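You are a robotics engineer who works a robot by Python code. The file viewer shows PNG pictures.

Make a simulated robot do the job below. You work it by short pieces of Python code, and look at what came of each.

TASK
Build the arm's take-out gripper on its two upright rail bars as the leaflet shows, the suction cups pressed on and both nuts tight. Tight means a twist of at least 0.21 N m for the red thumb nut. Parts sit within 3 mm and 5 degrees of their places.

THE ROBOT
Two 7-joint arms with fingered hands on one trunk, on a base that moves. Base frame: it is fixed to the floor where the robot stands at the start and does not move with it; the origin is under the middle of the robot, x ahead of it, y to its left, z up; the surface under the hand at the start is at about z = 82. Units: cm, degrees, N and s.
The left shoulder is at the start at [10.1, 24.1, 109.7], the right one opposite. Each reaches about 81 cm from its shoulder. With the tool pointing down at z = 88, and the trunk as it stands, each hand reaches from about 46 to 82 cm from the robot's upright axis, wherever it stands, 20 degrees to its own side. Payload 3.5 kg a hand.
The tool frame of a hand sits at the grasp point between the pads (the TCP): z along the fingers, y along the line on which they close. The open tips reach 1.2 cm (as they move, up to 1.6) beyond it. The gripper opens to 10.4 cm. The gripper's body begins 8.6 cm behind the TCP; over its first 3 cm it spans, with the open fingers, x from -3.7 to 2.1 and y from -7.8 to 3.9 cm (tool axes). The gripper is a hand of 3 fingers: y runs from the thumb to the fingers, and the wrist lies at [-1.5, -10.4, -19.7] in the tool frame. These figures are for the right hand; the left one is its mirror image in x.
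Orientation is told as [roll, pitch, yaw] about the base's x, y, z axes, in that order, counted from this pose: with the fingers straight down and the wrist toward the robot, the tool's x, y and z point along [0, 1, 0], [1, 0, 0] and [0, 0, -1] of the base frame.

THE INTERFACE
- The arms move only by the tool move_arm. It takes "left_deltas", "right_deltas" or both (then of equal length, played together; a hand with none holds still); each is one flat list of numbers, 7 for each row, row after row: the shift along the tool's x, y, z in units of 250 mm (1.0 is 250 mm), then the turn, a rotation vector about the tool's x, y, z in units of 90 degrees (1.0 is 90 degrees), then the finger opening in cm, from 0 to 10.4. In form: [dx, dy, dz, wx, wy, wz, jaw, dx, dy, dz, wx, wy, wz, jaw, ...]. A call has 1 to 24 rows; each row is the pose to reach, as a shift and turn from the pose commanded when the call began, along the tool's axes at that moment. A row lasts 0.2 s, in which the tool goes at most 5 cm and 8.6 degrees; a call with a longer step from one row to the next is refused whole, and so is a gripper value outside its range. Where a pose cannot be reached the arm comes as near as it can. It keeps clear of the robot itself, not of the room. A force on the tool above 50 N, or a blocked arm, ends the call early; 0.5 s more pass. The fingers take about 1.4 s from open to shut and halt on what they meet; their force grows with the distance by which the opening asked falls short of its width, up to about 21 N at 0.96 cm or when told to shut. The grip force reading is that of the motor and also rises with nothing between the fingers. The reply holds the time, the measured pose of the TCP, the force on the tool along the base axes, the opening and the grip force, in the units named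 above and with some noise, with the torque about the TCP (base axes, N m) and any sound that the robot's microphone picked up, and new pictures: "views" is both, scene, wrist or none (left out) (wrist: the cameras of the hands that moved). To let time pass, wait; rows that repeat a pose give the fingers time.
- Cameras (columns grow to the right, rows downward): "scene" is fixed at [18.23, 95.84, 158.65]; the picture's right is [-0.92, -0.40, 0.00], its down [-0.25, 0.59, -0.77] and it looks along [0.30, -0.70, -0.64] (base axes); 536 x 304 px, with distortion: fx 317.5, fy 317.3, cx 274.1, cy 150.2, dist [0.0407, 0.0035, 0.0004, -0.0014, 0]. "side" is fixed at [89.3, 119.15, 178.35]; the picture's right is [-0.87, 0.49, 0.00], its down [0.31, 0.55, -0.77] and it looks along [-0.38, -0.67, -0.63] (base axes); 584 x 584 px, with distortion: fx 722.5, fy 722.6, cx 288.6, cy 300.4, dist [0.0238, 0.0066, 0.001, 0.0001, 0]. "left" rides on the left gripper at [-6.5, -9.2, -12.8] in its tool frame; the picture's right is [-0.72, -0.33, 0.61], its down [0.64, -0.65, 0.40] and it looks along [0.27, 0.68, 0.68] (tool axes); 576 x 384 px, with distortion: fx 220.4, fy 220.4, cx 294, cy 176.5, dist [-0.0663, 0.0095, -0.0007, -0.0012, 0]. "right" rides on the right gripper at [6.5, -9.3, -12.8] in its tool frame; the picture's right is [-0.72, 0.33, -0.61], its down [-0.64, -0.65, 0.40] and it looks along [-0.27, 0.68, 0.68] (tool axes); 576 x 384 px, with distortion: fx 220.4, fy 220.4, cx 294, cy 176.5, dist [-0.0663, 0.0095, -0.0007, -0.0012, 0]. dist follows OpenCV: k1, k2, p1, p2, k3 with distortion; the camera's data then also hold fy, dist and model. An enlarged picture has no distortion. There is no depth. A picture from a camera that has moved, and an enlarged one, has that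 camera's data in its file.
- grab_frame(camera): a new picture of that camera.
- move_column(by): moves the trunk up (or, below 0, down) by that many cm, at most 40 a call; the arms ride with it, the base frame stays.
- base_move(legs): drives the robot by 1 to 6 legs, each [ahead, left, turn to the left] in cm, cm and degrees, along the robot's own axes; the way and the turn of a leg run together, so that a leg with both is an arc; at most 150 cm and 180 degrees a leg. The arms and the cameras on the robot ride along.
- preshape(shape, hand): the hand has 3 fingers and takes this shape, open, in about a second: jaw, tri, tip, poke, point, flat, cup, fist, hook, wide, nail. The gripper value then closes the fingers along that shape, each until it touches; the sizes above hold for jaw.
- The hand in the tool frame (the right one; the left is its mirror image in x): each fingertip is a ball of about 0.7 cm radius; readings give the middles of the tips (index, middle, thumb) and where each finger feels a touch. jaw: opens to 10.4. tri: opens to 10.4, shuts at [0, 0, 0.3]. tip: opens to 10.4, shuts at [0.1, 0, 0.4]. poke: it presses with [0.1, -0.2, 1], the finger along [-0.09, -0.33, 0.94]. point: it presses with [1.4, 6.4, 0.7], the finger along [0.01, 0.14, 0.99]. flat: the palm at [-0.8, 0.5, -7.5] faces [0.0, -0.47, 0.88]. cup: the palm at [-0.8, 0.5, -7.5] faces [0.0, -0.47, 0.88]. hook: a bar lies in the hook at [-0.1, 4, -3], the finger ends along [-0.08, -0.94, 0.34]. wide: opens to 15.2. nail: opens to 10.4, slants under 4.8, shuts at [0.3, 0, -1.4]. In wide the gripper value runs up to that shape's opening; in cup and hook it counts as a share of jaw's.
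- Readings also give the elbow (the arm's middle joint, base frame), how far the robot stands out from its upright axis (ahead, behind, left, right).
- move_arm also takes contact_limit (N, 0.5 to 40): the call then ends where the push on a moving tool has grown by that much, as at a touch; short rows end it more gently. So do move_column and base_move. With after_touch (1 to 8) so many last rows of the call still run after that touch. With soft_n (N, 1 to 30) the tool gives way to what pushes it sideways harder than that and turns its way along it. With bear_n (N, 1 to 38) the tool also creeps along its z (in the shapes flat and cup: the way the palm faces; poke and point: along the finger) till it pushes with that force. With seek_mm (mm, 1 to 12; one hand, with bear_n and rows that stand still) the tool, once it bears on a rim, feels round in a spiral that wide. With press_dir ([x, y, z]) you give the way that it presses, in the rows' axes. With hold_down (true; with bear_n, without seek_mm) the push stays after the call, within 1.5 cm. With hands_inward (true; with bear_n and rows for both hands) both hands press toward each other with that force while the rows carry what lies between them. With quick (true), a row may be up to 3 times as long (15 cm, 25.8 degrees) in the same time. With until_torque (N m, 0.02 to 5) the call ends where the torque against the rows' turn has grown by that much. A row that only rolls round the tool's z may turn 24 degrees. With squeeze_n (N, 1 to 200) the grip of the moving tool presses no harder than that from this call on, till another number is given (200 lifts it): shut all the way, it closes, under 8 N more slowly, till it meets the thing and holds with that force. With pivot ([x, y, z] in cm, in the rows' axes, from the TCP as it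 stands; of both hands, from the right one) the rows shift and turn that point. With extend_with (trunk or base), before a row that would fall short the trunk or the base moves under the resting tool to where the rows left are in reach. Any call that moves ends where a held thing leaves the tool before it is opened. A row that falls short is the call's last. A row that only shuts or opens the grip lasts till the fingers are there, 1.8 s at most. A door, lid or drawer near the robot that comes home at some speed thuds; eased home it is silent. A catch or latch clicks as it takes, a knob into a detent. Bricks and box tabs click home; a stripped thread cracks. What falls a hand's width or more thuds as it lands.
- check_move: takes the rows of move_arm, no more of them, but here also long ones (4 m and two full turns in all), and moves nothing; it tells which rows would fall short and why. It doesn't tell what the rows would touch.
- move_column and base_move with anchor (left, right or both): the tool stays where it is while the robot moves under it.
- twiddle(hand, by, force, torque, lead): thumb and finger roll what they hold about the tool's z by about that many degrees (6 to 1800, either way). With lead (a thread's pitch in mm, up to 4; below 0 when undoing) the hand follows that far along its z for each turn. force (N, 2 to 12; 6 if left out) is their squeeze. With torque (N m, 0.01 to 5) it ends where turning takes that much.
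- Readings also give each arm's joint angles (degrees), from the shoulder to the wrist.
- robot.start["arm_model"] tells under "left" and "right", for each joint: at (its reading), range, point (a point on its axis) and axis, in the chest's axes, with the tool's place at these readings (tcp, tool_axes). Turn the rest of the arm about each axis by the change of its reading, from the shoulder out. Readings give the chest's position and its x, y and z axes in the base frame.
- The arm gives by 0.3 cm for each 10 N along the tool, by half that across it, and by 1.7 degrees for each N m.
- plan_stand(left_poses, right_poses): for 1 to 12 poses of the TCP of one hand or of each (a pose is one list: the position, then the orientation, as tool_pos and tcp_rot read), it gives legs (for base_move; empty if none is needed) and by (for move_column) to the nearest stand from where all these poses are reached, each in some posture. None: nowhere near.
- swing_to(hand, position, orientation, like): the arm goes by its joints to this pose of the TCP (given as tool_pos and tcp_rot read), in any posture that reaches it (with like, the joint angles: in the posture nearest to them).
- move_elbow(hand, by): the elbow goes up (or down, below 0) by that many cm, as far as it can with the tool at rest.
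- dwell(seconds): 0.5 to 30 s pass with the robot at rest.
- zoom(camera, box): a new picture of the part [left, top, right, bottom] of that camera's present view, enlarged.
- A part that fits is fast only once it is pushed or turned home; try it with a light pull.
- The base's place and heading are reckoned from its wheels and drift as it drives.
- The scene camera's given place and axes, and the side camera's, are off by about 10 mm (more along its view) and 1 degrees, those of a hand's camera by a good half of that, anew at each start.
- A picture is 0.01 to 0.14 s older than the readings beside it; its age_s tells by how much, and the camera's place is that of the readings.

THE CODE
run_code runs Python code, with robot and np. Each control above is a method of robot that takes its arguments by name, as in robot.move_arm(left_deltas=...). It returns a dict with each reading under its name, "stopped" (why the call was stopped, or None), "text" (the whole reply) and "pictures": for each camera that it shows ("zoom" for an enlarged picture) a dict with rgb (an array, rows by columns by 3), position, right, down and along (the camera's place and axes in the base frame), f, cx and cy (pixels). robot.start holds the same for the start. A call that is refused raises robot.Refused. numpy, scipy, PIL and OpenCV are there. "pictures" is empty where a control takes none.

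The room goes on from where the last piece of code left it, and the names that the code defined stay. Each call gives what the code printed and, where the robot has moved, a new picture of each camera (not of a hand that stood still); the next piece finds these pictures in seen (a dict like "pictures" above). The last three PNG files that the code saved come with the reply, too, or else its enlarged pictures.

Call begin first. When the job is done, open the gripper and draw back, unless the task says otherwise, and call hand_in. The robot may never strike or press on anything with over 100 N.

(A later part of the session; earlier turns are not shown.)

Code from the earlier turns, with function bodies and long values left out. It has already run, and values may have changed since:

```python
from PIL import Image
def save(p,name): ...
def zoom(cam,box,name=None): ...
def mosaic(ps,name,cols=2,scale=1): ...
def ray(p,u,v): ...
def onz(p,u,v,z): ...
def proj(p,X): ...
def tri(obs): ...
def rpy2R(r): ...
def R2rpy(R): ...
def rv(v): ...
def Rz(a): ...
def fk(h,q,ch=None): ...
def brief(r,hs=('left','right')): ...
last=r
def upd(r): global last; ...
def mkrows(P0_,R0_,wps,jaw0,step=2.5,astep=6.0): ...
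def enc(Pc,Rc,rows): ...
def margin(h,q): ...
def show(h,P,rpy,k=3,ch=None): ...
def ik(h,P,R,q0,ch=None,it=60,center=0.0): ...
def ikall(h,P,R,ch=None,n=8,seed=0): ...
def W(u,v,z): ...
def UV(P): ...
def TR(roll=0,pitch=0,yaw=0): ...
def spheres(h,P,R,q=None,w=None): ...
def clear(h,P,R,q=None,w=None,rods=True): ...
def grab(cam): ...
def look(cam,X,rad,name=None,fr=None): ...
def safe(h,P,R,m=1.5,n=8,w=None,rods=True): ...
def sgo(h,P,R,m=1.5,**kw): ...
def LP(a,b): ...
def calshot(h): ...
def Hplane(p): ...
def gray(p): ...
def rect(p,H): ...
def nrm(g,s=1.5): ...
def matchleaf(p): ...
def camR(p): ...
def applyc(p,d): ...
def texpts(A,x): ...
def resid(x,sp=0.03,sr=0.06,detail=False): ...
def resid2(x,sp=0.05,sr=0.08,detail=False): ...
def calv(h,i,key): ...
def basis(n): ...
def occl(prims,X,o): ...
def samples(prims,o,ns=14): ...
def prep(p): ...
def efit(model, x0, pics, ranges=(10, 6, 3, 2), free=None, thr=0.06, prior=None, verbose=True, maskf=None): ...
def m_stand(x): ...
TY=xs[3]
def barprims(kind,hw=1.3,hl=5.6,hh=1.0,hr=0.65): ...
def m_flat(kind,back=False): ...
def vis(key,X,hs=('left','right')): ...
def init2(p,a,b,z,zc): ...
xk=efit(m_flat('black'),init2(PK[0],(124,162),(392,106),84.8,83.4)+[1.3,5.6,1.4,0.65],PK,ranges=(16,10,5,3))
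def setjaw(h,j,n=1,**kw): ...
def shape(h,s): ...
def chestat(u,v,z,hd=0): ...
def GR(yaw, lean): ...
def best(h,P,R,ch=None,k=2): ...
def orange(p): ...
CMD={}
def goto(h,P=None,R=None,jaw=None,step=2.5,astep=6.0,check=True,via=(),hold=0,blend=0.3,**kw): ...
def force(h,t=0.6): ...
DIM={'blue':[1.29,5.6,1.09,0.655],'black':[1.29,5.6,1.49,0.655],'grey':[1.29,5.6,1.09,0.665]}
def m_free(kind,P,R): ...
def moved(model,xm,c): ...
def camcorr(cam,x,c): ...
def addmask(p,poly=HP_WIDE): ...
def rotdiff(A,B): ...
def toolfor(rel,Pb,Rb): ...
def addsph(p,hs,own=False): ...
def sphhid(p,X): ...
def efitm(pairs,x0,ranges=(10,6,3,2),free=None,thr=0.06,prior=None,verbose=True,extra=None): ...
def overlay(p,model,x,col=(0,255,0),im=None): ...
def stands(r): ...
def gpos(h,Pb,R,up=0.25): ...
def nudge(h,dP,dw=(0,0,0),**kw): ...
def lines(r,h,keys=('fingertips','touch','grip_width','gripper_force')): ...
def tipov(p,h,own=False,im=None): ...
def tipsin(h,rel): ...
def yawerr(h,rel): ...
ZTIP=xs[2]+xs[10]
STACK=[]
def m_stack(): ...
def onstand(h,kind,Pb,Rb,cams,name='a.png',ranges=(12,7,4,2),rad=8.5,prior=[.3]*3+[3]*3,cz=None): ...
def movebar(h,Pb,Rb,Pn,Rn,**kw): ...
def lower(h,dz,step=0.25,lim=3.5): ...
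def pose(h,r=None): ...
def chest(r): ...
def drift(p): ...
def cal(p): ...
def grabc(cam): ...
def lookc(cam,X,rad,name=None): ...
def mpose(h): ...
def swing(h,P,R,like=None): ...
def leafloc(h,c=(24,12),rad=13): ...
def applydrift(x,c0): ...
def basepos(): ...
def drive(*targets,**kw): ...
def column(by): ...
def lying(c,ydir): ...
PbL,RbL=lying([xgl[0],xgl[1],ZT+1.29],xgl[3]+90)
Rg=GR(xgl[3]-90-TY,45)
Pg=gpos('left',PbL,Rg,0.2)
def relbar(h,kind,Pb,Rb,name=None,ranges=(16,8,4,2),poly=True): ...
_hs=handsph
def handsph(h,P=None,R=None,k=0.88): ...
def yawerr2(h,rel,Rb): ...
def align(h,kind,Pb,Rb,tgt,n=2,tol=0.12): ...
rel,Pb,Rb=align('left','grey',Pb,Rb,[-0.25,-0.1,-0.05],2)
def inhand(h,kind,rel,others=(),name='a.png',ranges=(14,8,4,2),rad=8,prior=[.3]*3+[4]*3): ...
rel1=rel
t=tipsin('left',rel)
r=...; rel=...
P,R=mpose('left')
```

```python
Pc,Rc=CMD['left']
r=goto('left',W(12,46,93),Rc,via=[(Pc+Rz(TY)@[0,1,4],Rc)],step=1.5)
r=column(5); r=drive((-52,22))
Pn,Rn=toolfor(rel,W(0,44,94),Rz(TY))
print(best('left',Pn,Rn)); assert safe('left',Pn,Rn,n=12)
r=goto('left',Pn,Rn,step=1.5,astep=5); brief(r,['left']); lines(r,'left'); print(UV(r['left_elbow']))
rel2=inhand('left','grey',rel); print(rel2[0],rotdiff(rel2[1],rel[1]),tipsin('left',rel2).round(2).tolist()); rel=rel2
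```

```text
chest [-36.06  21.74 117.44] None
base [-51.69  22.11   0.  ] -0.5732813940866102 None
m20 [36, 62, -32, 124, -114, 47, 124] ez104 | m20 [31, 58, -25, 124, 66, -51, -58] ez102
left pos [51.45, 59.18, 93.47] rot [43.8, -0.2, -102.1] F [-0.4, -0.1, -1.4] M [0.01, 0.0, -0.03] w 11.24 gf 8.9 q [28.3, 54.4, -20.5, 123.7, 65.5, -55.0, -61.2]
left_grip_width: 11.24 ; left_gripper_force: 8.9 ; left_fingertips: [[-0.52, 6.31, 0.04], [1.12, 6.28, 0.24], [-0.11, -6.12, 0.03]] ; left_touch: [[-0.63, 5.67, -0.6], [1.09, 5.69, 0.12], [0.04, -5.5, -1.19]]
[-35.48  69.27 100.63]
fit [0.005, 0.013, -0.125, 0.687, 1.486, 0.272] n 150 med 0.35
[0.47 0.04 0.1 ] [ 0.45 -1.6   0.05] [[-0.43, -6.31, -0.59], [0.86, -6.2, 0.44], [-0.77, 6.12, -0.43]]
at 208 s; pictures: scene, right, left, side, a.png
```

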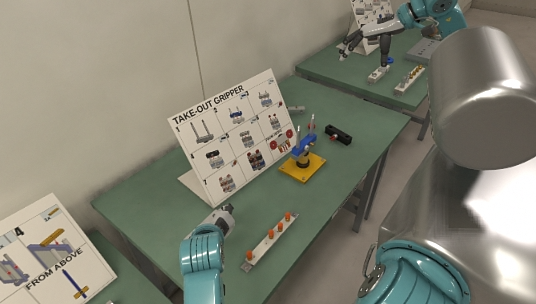

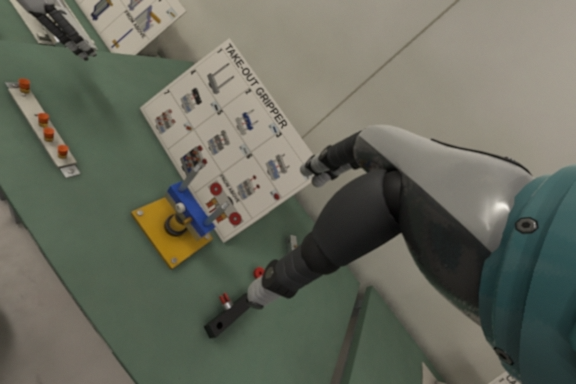

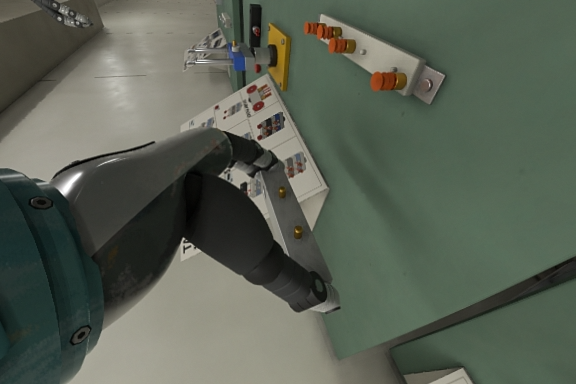

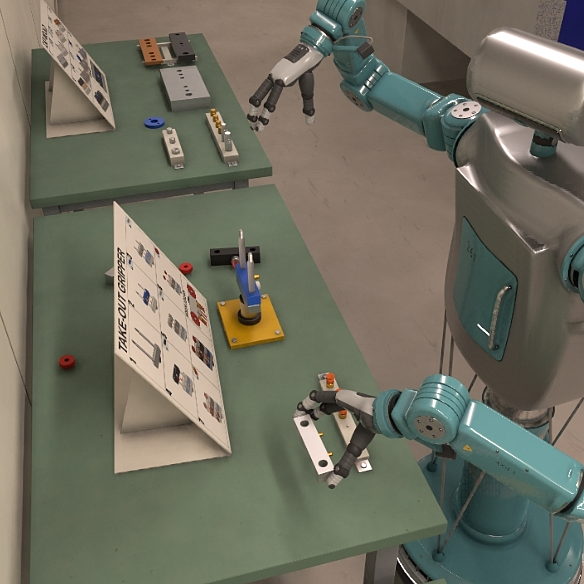

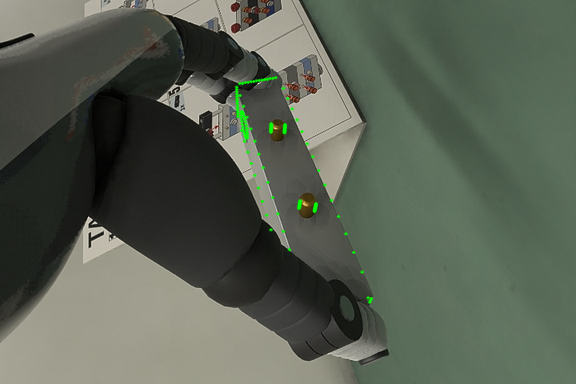

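```python
r=nudge('left',[0,0,7],step=1.5); r=column(4); r=drive((-52,-4))
o=leafloc('right'); 
if o: applydrift(*o)
o=leafloc('left')
Pt,Rt=toolfor(rel,W(0,0,ZTIP+1.09+1.5),Rz(TY))
r=goto('left',Pt,Rt,via=[(Pt+Rz(TY)@[0,14,1.5],Rt),(Pt+[0,0,1.5],Rt)],step=2); brief(r,['left'])
def onstand(h,kind,Pb,Rb,cams,name='a.png',ranges=(12,7,4,2),rad=8.5,prior=[.3]*3+[3]*3,cz=None):
    ps=[]; Pb=np.array(Pb,float); cen=(Pb+W(0,0,96))/2 if cz is None else W(0,0,cz)
    for c in cams:
        p=lookc(c,cen,rad)
        if c==h: p['sph']=handsph(h,*p['tool'])
        else: addsph(p,[h])
        ps.append(p)
    prS,PS,RS=m_stack(); prB=barprims(kind,*DIM[kind]); pairs=[]
    for k,p in enumerate(ps):
        pairs.append((lambda x,k=k:(prS,PS+x[6+3*k:9+3*k],RS),p))
        pairs.append((lambda x,k=k:(prB,Pb+x[:3]+x[6+3*k:9+3*k],rv(x[3:6])@Rb),p))
    x=efitm(pairs,np.zeros(6+3*len(ps)),ranges=ranges,prior=list(prior)+sum([[.2 if c in('left','right') else .04]*3 for c in cams],[]))
    if name: mosaic([overlay(p,pairs[2*k+1][0],x,(255,255,0),overlay(p,pairs[2*k][0],x)) for k,p in enumerate(ps)],name)
    P=Pb+x[:3];R=rv(x[3:6])@Rb
    print('bar uvz',UV(P),'rot (about u,v,z)',Rz(TY).T@rotdiff(R,Rz(TY)))
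    return P,R
P,R=mpose('left'); Pb,Rb=onstand('left','grey',P+R@rel[0],R@rel[1],['left','side'],ranges=(18,12,7,4,2))
```

```text
chest [-47.27  21.92 121.3 ] None
base [-51.99  -3.96   0.  ] -0.3732813940866091 None
right n 173 rms 0.141 true-reported [-0.23 -0.34 -0.16  0.04 -0.08  0.14]
left n 150 rms 0.051000000000000004 true-reported [-0.04 -0.17 -0.03 -0.01  0.11 -0.02]
left pos [40.45, 16.49, 104.3] rot [45.6, -0.7, -102.2] F [0.5, 0.1, -1.7] M [-0.03, 0.03, 0.0] w 11.16 gf 9.1 q [56.0, 28.2, -46.8, 122.1, 41.3, -72.4, -34.0]
fit [0.056, -0.006, -0.096, 0.565, 2.012, 2.956, 0.178, 0.102, 0.096, -0.009, -0.004, 0.003] n 869 med 0.28
bar uvz [  0.07  -0.18 104.52] rot (about u,v,z) [-0.04  1.97  2.86]
at 216 s; pictures: scene, right, left, side, a.png
```

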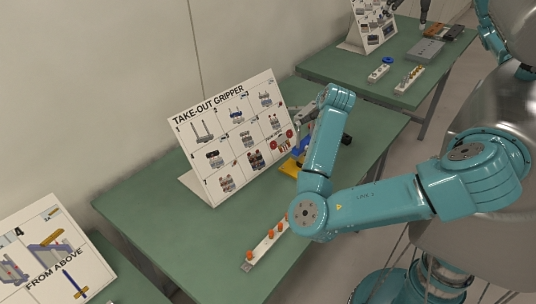

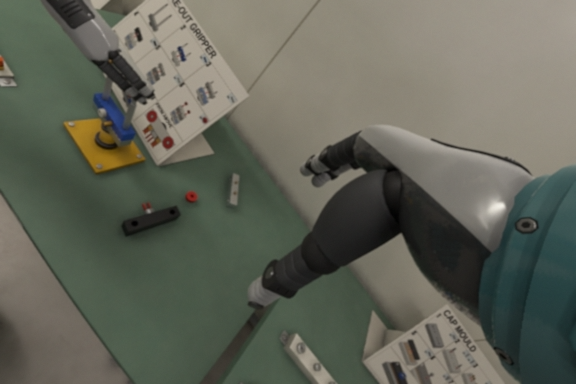

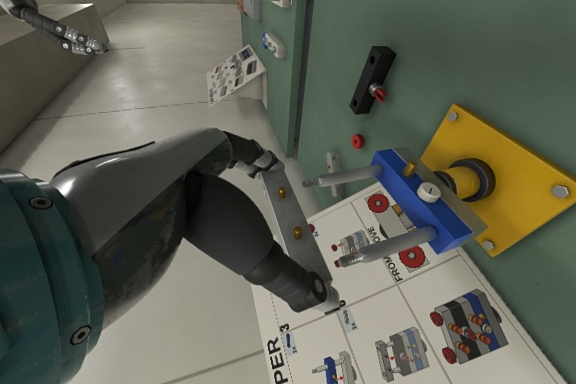

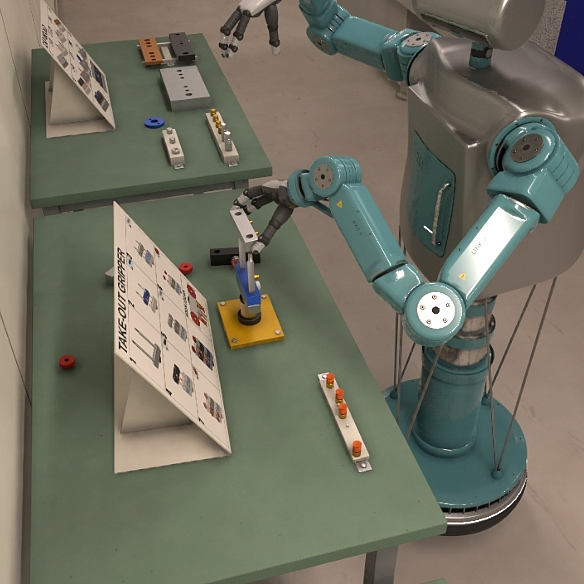

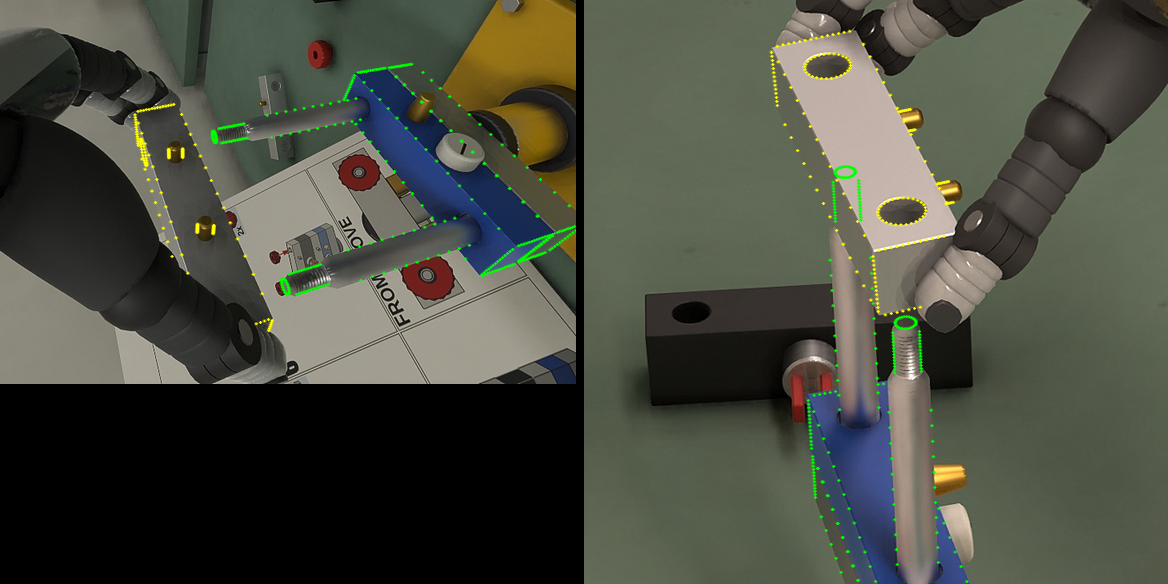

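```python
def insert(h,kind,Pb,Rb,cams):
    hh=DIM[kind][2]
    for i in range(3):
        Pn=W(0,0,ZTIP+hh+0.35)
        r=movebar(h,Pb,Rb,Pn,Rz(TY),step=0.4,astep=1.5)
        Pb,Rb=onstand(h,kind,Pn,Rz(TY),cams)
        if np.abs(UV(Pb)[:2]).max()<0.12 and np.abs(rotdiff(Rb,Rz(TY))).max()<1.3: break
    else: return Pb,Rb,False
    r=movebar(h,Pb,Rb,W(0,0,Pb[2]),Rz(TY),step=0.4,astep=1.5)
    z0=last[h+'_tool_pos'][2]
    for dz in (1.5,1.2,1.6):
        r=lower(h,dz)
        if r['stopped']: break
    Pb,Rb=onstand(h,kind,W(0,0,Pb[2]+last[h+'_tool_pos'][2]-z0),Rz(TY),cams); lines(last,h)
    return Pb,Rb,not r['stopped']
Pb,Rb,ok=insert('left','grey',Pb,Rb,['left','side']); print(ok)
```

```text
fit [0.02, 0.174, -0.021, 0.098, -0.399, -0.06, 0.11, 0.139, 0.026, -0.003, 0.003, -0.011] n 847 med 0.27
bar uvz [ -0.03   0.17 103.4 ] rot (about u,v,z) [ 0.2  -0.36 -0.06]
fit [0.004, -0.013, 0.001, 0.017, 0.268, -0.071, 0.127, 0.133, 0.126, -0.016, -0.045, 0.009] n 843 med 0.26
bar uvz [  0.01  -0.01 103.42] rot (about u,v,z) [-0.05  0.26 -0.07]
z 101.69 F uvz [-0.06  0.27 -1.69] M [-0.01 -0.01 -0.02]
z 100.49 F uvz [ 0.19 -0.01 -0.99] M [ 0.02  0.03 -0.02]
z 98.83 F uvz [-0.   -0.06 -1.52] M [-0.01 -0.03 -0.03]
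fit [-0.03, -0.001, 0.002, 0.122, 0.271, 0.028, 0.128, 0.155, 0.102, -0.028, -0.05, -0.0] n 904 med 0.3
bar uvz [-0.03 -0.01 99.03] rot (about u,v,z) [0.05 0.29 0.03]
left_grip_width: 11.14 ; left_gripper_force: 9.2 ; left_fingertips: [[-0.73, 6.27, -0.01], [1.12, 6.28, 0.24], [0.02, -6.19, -0.05]] ; left_touch: [[-0.61, 5.75, -0.58], [1.06, 5.69, 0.15], [0.0, -5.52, -1.03]]
True
at 224 s; pictures: scene, left, side, a.png
```

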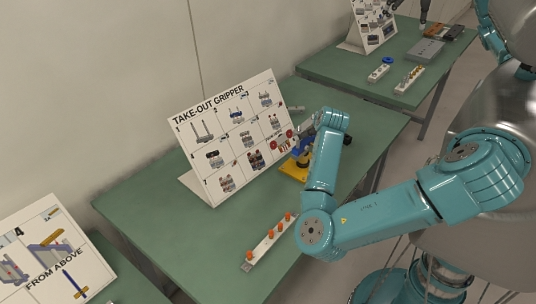

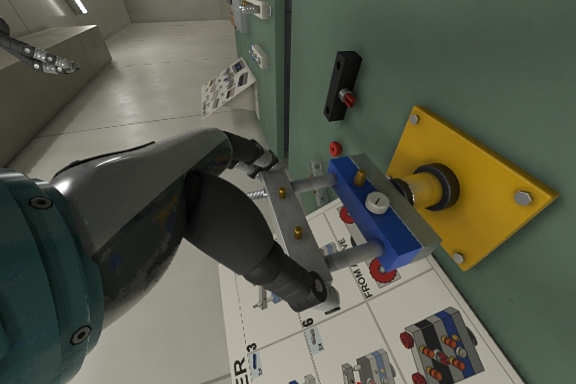

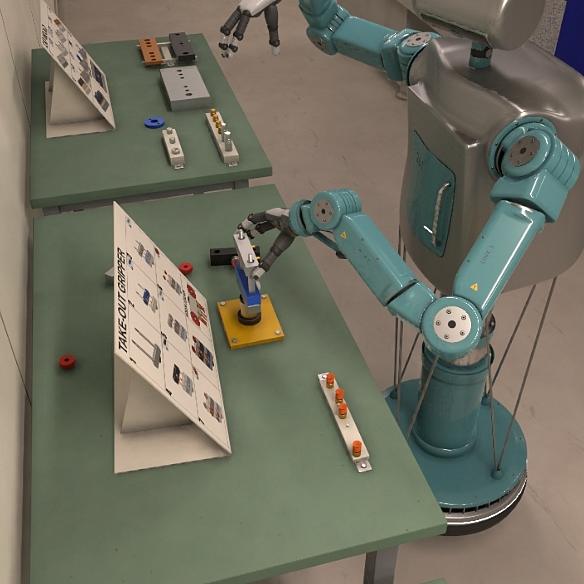

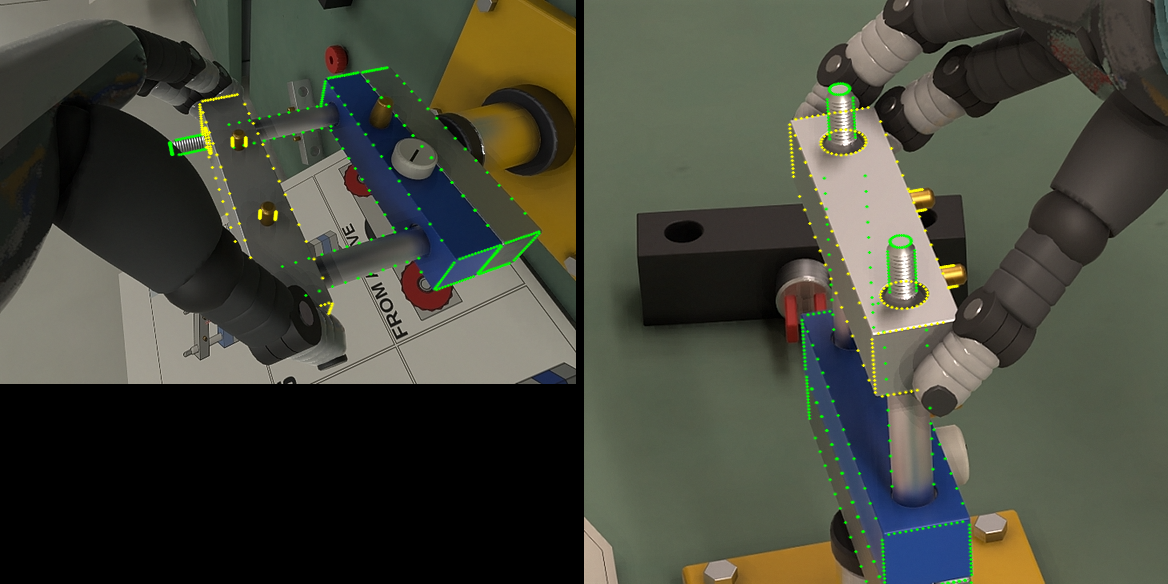

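```python
def seat(h,kind,Pb,cams,side):
    hh=DIM[kind][2]; ztop=STACK[-1][1]+DIM[STACK[-1][0]][2]+0.02; zc=ztop+hh; rem=Pb[2]-zc; z1=last[h+'_tool_pos'][2]
    r=None
    if rem>0.7: r=lower(h,rem-0.6,0.4)
    if r is None or not r['stopped']: r=lower(h,1.0,0.12)
    Pb,Rb=onstand(h,kind,W(0,0,Pb[2]+last[h+'_tool_pos'][2]-z1),Rz(TY),cams); print('seat at',zc)
    if Pb[2]-zc>0.4: return False
    setjaw(h,13.5,n=2)
    nudge(h,Rz(TY)@[-5,0,3],step=1.0,contact_limit=6)
    nudge(h,Rz(TY)@[-3,6*side,8],step=2.5)
    Pb,Rb=onstand(h,kind,W(0,0,zc),Rz(TY),cams); STACK.append((kind,zc)); return True
print(seat('left','grey',Pb,['left','side'],1))
Rk=GR(xk[3]-TY-270,25)
print(R2rpy(Rz(-TY)@Rk))
for ln in (15,25): print('black',best('right',np.array(xk[:3]),GR(-10,ln),k=4)); print(clear('right',xk[:3],GR(-10,ln),w=13))
print('place R',best('right',W(0,0,104),GR(90,25),k=4)); print(last['right_joint angles'])
```

```text
z 94.6 F uvz [-0.78 -0.27 -1.32] M [ 0.03 -0.06 -0.02]
STOPPED: stopped in row 9 (left hand): the force on the tool changed by as much as was asked; the commanded pose now lies on the row's line, as far along as the tool got
z 93.87 F uvz [-0.7   0.29  0.95] M [-0.07  0.04  0.  ]
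fit [0.036, -0.019, 0.052, -0.182, -0.318, -0.109, 0.144, 0.085, 0.067, -0.012, -0.016, 0.014] n 909 med 0.38
bar uvz [ 0.04 -0.01 94.12] rot (about u,v,z) [-0.09 -0.35 -0.11]
seat at 94.08140507244414
fit [0.02, -0.005, 0.036, -0.294, -0.136, -0.108, 0.122, 0.003, -0.054, -0.041, -0.077, -0.018] n 1100 med 0.26
bar uvz [ 0.02 -0.   94.12] rot (about u,v,z) [-0.25 -0.21 -0.11]
True
[-25.     0.   -10.06]
black m24 [67, 31, -88, 102, 23, -91, 79] ez108 | m23 [23, 1, -25, 102, -23, -92, 24] ez93 | m19 [85, 29, -111, 102, -145, 83, -86] ez115 | m18 [44, 25, -58, 102, 5, -97, 57] ez99
{'leaf': (8.8, 'body'), 'wall': (36.3, 'tip'), 'rods': (8.5, 'cam'), 'table': (8.0, 'body')}
black m26 [90, 20, -119, 97, -138, 87, -86] ez116 | m20 [24, -3, -27, 97, -34, -93, 20] ez93 | m18 [74, 25, -97, 97, 27, -97, 80] ez109 | m15 [26, 0, -30, 97, 149, 95, -156] ez93
{'leaf': (8.4, 'body'), 'wall': (36.3, 'tip'), 'rods': (7.3, 'cam'), 'table': (7.5, 'body')}
place R m42 [86, 19, -74, 97, 70, -61, -22] ez117 | m26 [61, 3, -40, 97, 48, -88, -38] ez105 | m21 [73, 13, -57, 97, -120, 75, 151] ez111
[78.3, 69.6, -19.5, 120.6, -90.0, 96.9, -154.6]
at 236 s; pictures: scene, left, side, a.png
```

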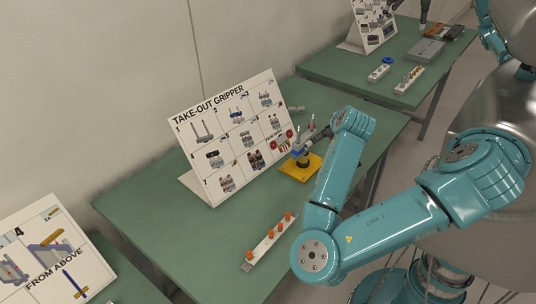

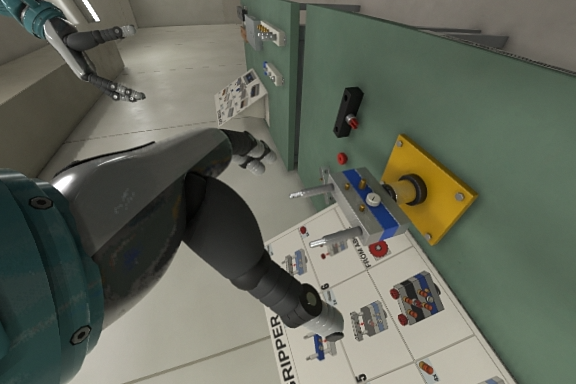

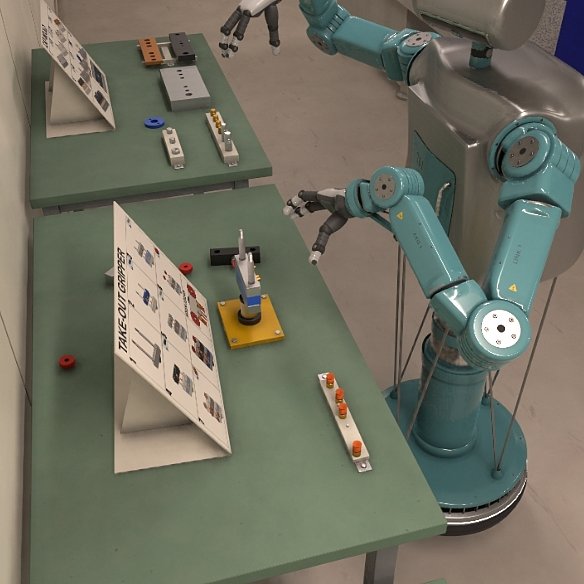

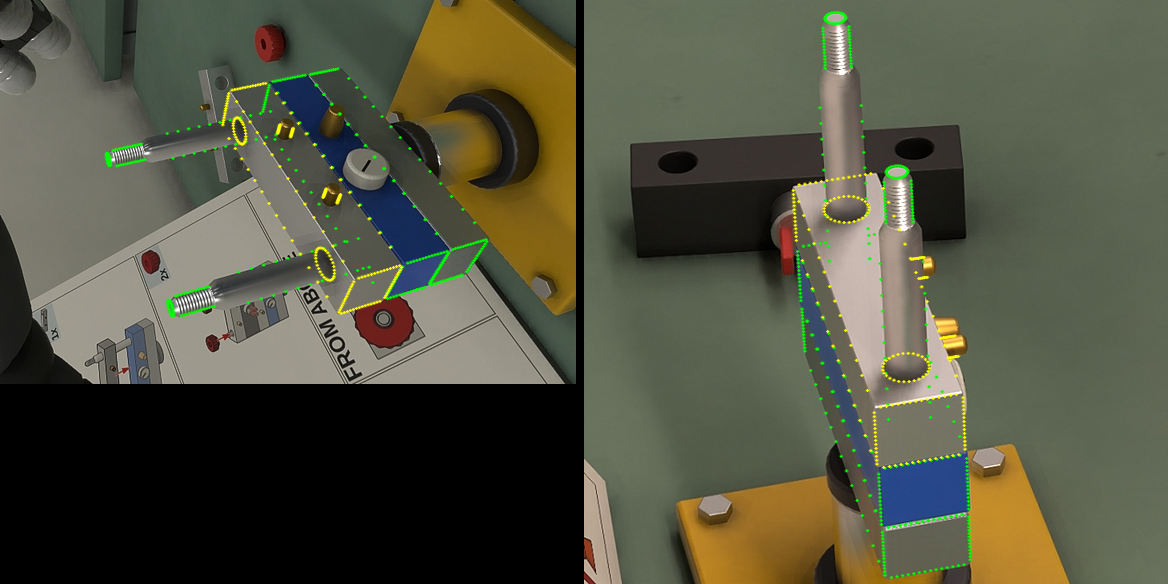

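```python
r=sgo('left',W(-4,30,114),GR(-50,0),step=4,astep=8,m=1.0)
shape('right','wide'); setjaw('right',13.2)
Pa=W(-2,-30,112); Ra=GR(10,10)
r=sgo('right',W(-2,-30,118),GR(15,0),step=4)
q,e=ik('right',W(-2,-30,114),Ra,[70,35,-75,110,45,-90,60]); print(q,e)
r=swing('right',W(-2,-30,114),Ra,q); brief(r,['right'])
PbK=np.array(xk[:3]); RbK=Rz(xk[3]); Rg=GR(xk[3]-TY-270,30); Pg=gpos('right',PbK,Rg,0.0)
print(RbK.T@Rg, Rz(TY).T@GR(90,30))
r=sgo('right',Pg+[0,0,7],Rg,step=3); brief(r,['right']); print(UV(pose('right')[0]),UV(r['right_elbow']))
r=goto('right',Pg+[0,0,0.6],Rg,step=1.2,contact_limit=5); brief(r,['right'])
rel,Pb,Rb=relbar('right','black',PbK,RbK,name='a.png',poly=False); print(Pb-PbK,rotdiff(Rb,RbK)); print(tipsin('right',rel))
```

```text
[ 92.08  52.42 -57.86 116.1   65.01 -98.31  40.57] 7.227679585715539e-05
right pos [31.28, -11.88, 113.98] rot [-9.9, 0.1, -5.1] F [0.4, 0.2, -0.1] M [0.01, 0.01, 0.01] w 13.17 gf 0.1 q [90.6, 52.2, -56.7, 116.4, 64.4, -98.8, 40.5]
[[-0.87 -0.    0.5 ]
 [-0.    1.    0.  ]
 [-0.5   0.   -0.87]] [[-0.87  0.    0.5 ]
 [ 0.    1.   -0.  ]
 [-0.5   0.   -0.87]]
right pos [33.83, -4.14, 90.46] rot [-29.9, -0.2, -25.0] F [-0.7, 0.2, -0.2] M [0.0, 0.02, 0.02] w 13.17 gf 0.1 q [73.9, 23.2, -86.4, 100.7, 26.4, -110.3, 69.5]
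[ -1.5  -21.88  90.46] [-19.03 -37.97 110.21]
right pos [34.05, -4.14, 84.09] rot [-30.0, -0.2, -25.0] F [0.8, 0.3, 1.0] M [0.03, 0.02, 0.0] w 13.17 gf 0.1 q [68.8, 21.6, -90.4, 93.6, 21.6, -103.0, 72.2]
fit [-0.191, 0.101, 0.075, 0.0, 0.0, 0.174] n 193 med 0.25
[-0.19  0.1   0.07] [0.   0.   0.17]
[[-1.01  7.58  0.85]
 [ 0.41  7.66  1.67]
 [-0.64 -6.94  1.12]]
at 253 s; pictures: scene, right, left, side, a.png
```

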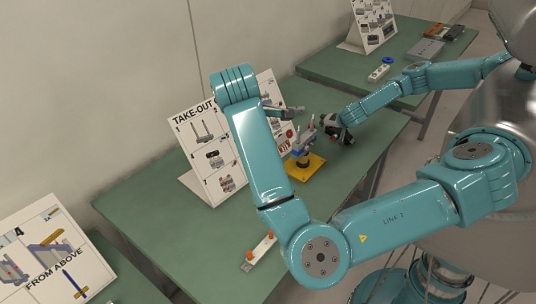

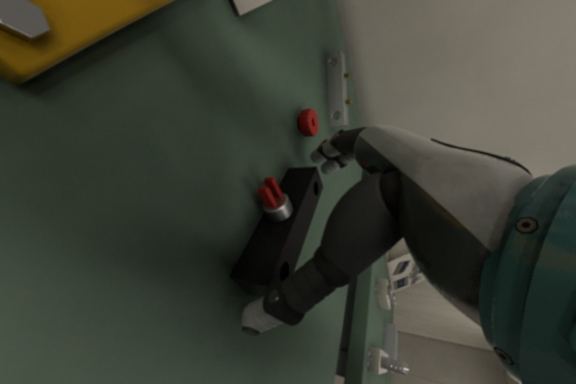

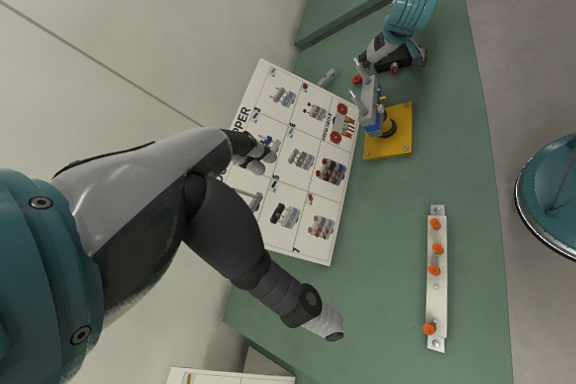

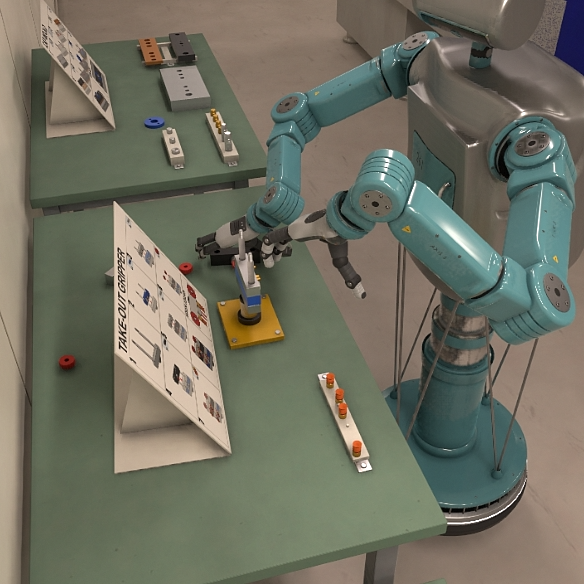

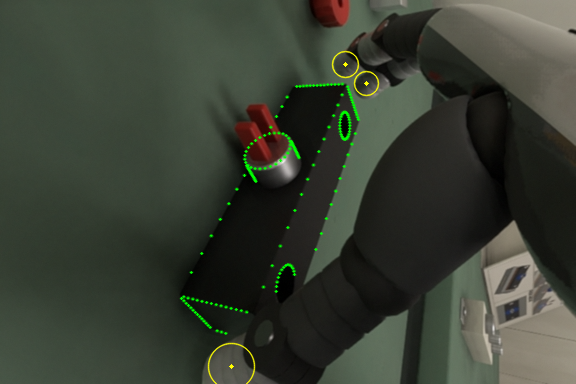

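```python
rel,Pb,Rb=align('right','black',Pb,Rb,[-0.1,-0.1,0.85],1)
setjaw('right',11.9)
rel,Pb,Rb=align('right','black',Pb,Rb,[0.15,-0.1,0.5],2)
def closelift(h,kind,rel1,mx,mz,sq=9):
    r=setjaw(h,9.5,n=3,squeeze_n=5); lines(r,h)
    rel=inhand(h,kind,rel1); t=tipsin(h,rel); print(rel[0],rotdiff(rel[1],rel1[1]),t.round(2).tolist())
    if np.abs(t[:2,2]).max()<mz and np.abs(t[:2,0]).max()<mx:
        r=setjaw(h,9.5,n=2,squeeze_n=sq)
        r=nudge(h,[0,0,2],step=0.5); print(force(h,1.5)); lines(last,h)
        rel=inhand(h,kind,rel); print(rel[0],rotdiff(rel[1],rel1[1]),tipsin(h,rel).round(2).tolist())
    else: print('NOT LIFTED')
    return rel
rel=closelift('right','black',rel,1.15,1.4,10)
P,R=mpose('right')
mosaic([tipov(lookc('scene',P,9),'right'),tipov(lookc('left',P,9),'right')],'b.png',2)
```

```text
fit [0.004, -0.006, -0.003, 0.0, 0.0, 0.095] n 193 med 0.24
[[-1.01, 7.58, 0.85], [0.41, 7.65, 1.67], [-0.65, -6.94, 1.12]] yaw 0.3 d [ 0.2  -0.23 -0.41]
fit [0.158, -0.204, 0.068, 0.0, 0.0, -0.094] n 185 med 0.25
[[-0.91, 7.33, 0.36], [0.51, 7.4, 1.18], [-0.52, -7.2, 0.6]] yaw 0.1 d [0.1  0.02 0.08]
fit [-0.379, 0.234, 0.122, 0.0, 0.0, -0.37] n 175 med 0.25
[[-0.86, 6.88, 0.13], [0.65, 6.88, 0.83], [-0.38, -6.55, 0.38]] yaw -0.3 d [ 0.26 -0.06  0.02]
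fit [0.108, 0.032, -0.057, 0.0, 0.0, 0.021] n 177 med 0.24
[[-0.75, 6.89, 0.13], [0.78, 6.97, 0.72], [-0.22, -6.33, 0.43]] yaw -0.3 d [ 0.14 -0.2   0.07]
fit [-0.072, -0.136, -0.156, 0.0, 0.0, -0.249] n 183 med 0.26
[[-0.73, 6.78, 0.07], [0.86, 6.88, 0.72], [-0.07, -6.43, 0.45]] yaw -0.6 d [ 0.09 -0.1   0.11]
right_grip_width: 11.38 ; right_gripper_force: 4.6 ; right_fingertips: [[0.56, 6.43, -0.05], [-1.17, 6.2, 0.23], [0.11, -6.17, 0.02]] ; right_touch: [[0.45, 5.67, -0.83], [-1.12, 5.65, 0.25], [0.14, -5.48, -1.04]]
fit [0.023, -0.256, -0.06, 0.473, -0.118, -2.619] n 175 med 0.24
[-0.06 -0.08  0.3 ] [1.38 0.47 2.23] [[-1.07, 6.46, 0.03], [0.58, 6.32, 0.66], [0.05, -6.1, 0.12]]
[-0.14  0.12 -2.12]
right_grip_width: 11.1 ; right_gripper_force: 10.3 ; right_fingertips: [[0.71, 6.26, 0.04], [-1.08, 6.16, 0.31], [0.1, -6.14, -0.02]] ; right_touch: [[0.7, 5.82, -0.56], [-0.99, 5.67, 0.26], [0.09, -5.37, -1.41]]
fit [0.07, -0.074, -0.159, 2.009, -1.263, -0.121] n 176 med 0.28
[-0.01  0.02  0.46] [1.23 2.83 2.47] [[-1.19, 6.18, -0.04], [0.46, 6.18, 0.7], [0.01, -6.17, 0.34]]
at 261 s; pictures: scene, right, side, a.png, b.png
```

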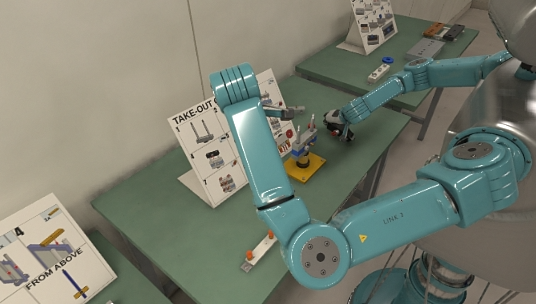

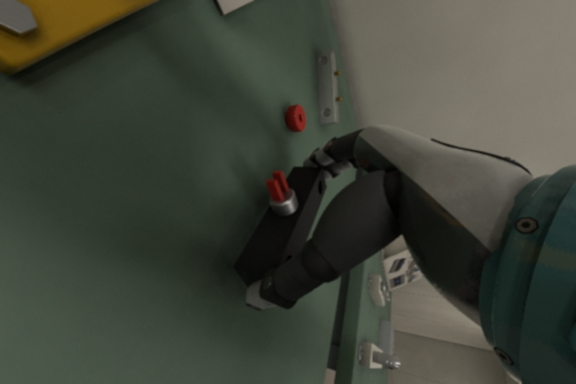

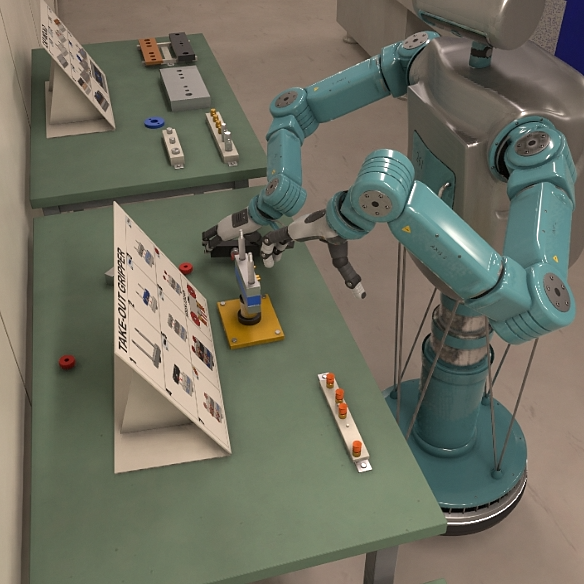

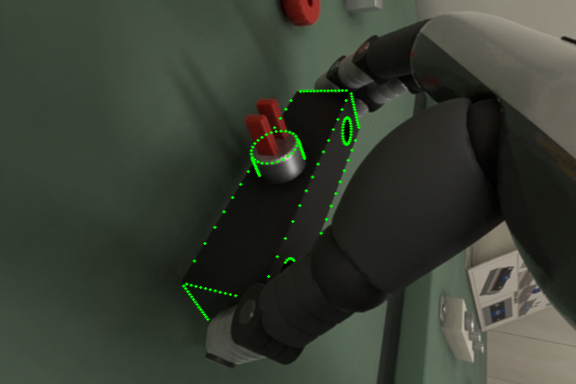

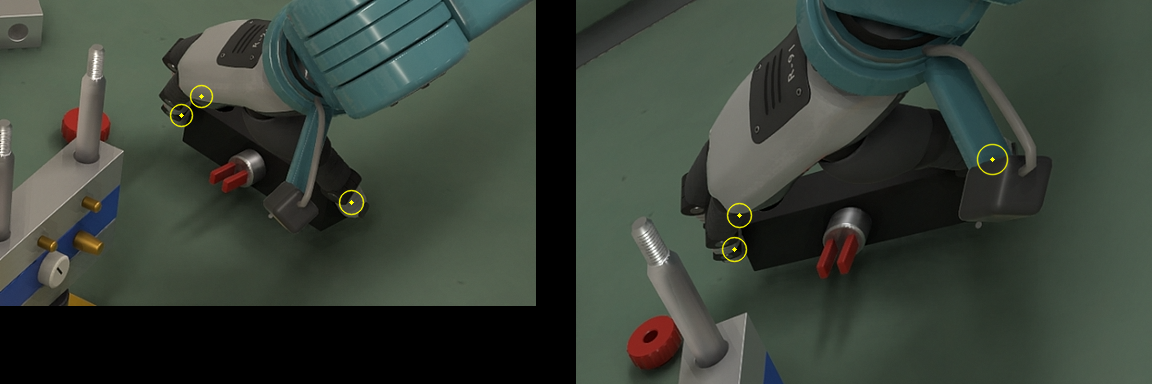

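```python
Pn,Rn=toolfor(rel,W(-2,-22,89),Rz(TY))
assert safe('right',Pn,Rn,n=12)
r=goto('right',Pn,Rn,step=1.5,astep=6); brief(r,['right']); lines(r,'right'); print(UV(r['right_elbow']))
rel2=inhand('right','black',rel); print(rel2[0],rotdiff(rel2[1],rel[1]),tipsin('right',rel2).round(2).tolist()); rel=rel2
```

```text
right pos [33.0, -4.12, 89.39] rot [-32.8, 0.1, 78.4] F [1.0, 0.5, -1.7] M [0.02, 0.0, -0.02] w 11.02 gf 9.1 q [112.8, 47.3, -141.2, 110.5, 52.6, -2.1, -12.0]
right_grip_width: 11.02 ; right_gripper_force: 9.1 ; right_fingertips: [[0.71, 6.26, 0.04], [-1.18, 6.08, 0.32], [0.06, -6.16, 0.04]] ; right_touch: [[0.69, 5.72, -0.49], [-1.07, 5.51, 0.27], [0.12, -5.53, -1.38]]
[-24.02 -49.48 125.24]
fit [0.034, -0.04, -0.09, 0.155, -0.255, 0.014] n 181 med 0.23
[ 0.   -0.02  0.56] [-0.18 -0.22  0.1 ] [[-1.23, 6.22, 0.04], [0.52, 6.14, 0.81], [0.03, -6.15, 0.43]]
at 265 s; pictures: scene, right, side, a.png
```

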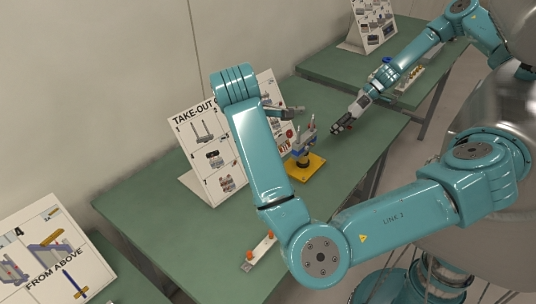

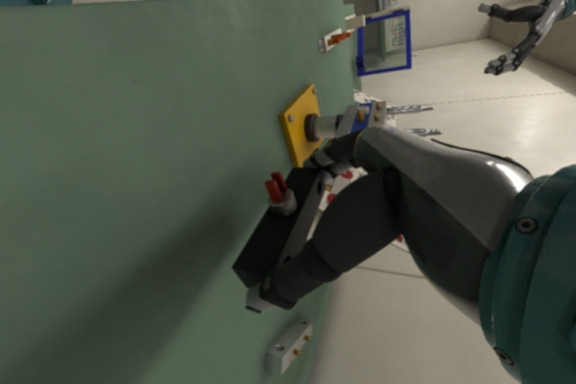

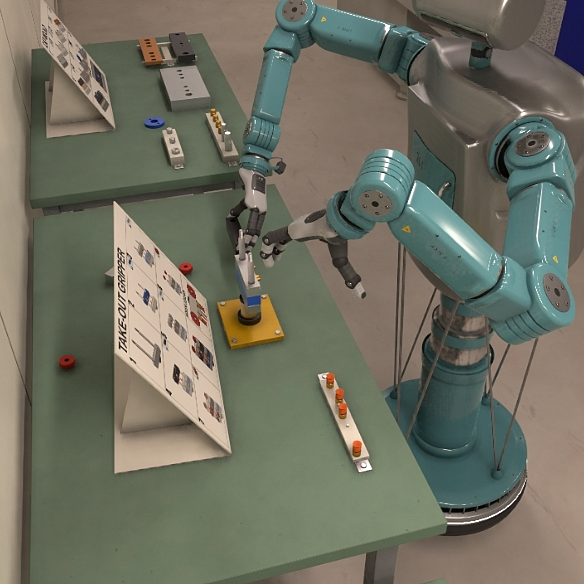

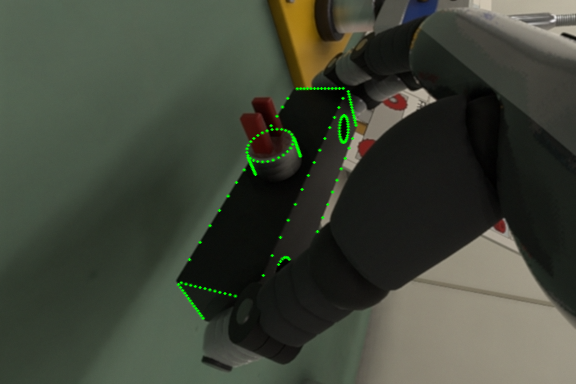

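```python
Pt,Rt=toolfor(rel,W(0,0,ZTIP+1.49+1.2),Rz(TY))
r=goto('right',Pt,Rt,via=[(Pt+Rz(TY)@[-1,-18,1.0],Rt),(Pt+[0,0,1.0],Rt)],step=2.5); brief(r,['right'])
P,R=mpose('right'); Pb,Rb=onstand('right','black',P+R@rel[0],R@rel[1],['right','left','scene'],ranges=(16,12,7,4,2)); lines(last,'right')
```

```text
right pos [40.7, 16.81, 105.09] rot [-32.5, 0.2, 78.5] F [1.2, -0.2, -2.5] M [0.02, -0.02, 0.0] w 11.06 gf 10.6 q [124.3, 16.3, -120.0, 102.3, 81.3, -21.9, -6.0]
fit [-0.045, 0.172, -0.132, -0.366, 0.212, -1.197, -0.079, -0.181, 0.164, -0.117, -0.193, -0.053, 0.035, -0.175, 0.007] n 1237 med 0.28
bar uvz [ -0.13   0.3  104.46] rot (about u,v,z) [-0.4   0.11 -1.02]
right_grip_width: 11.06 ; right_gripper_force: 10.6 ; right_fingertips: [[0.63, 6.32, -0.03], [-1.18, 6.08, 0.32], [0.08, -6.0, -0.04]] ; right_touch: [[0.5, 5.79, -0.47], [-1.05, 5.57, 0.26], [0.13, -5.44, -1.31]]
at 269 s; pictures: scene, right, side, a.png
```

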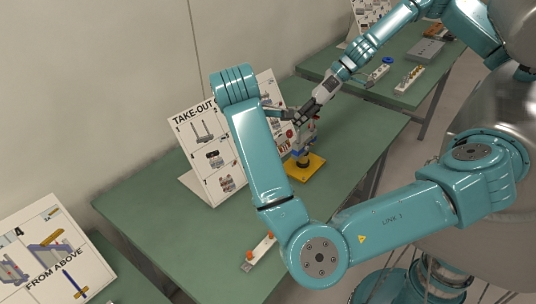

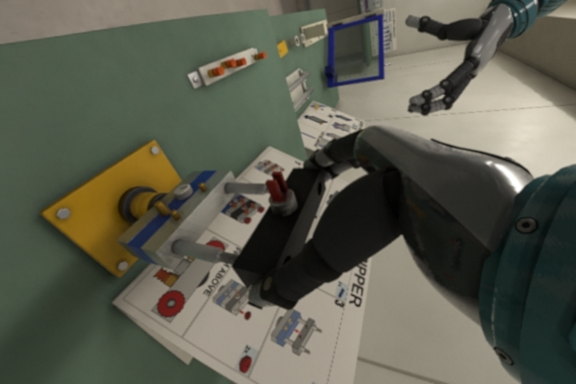

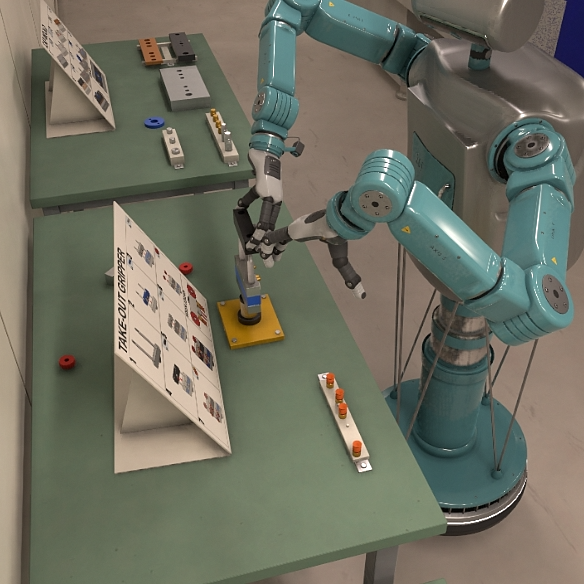

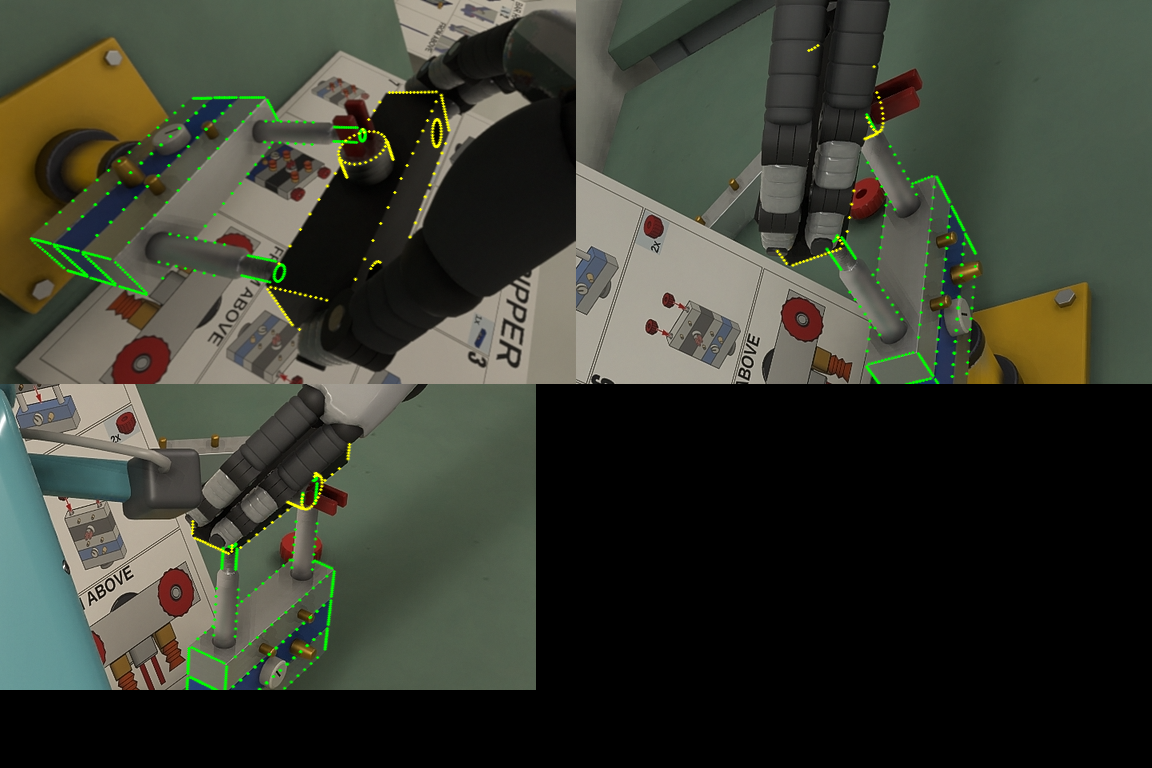

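```python
Pb,Rb,ok=insert('right','black',Pb,Rb,['right','side','left']); print(ok)
```

```text
fit [-0.006, -0.062, 0.022, 0.035, 0.016, -0.364, -0.103, -0.117, 0.145, -0.012, -0.046, 0.002, -0.123, -0.077, 0.003] n 1242 med 0.27
bar uvz [  0.01  -0.06 103.84] rot (about u,v,z) [ 0.03  0.02 -0.36]
z 102.89 F uvz [-0.02 -0.09 -2.14] M [-0.01  0.01  0.01]
z 101.85 F uvz [-0.22  0.93 -1.99] M [ 0.03 -0.    0.02]
z 100.18 F uvz [-0.22  0.58 -1.77] M [-0.01 -0.02  0.  ]
fit [0.021, -0.018, -0.123, 0.724, -0.427, -0.148, -0.002, -0.197, 0.225, -0.059, -0.146, -0.017, -0.117, -0.128, -0.014] n 1311 med 0.29
bar uvz [ 0.03 -0.01 99.45] rot (about u,v,z) [ 0.81 -0.23 -0.15]
right_grip_width: 11.05 ; right_gripper_force: 9.8 ; right_fingertips: [[0.6, 6.18, 0.05], [-1.1, 6.08, 0.3], [0.04, -6.2, 0.09]] ; right_touch: [[0.39, 5.74, -0.42], [-1.06, 5.5, 0.22], [-0.02, -5.56, -1.16]]
True
at 277 s; pictures: scene, right, side, a.png
```

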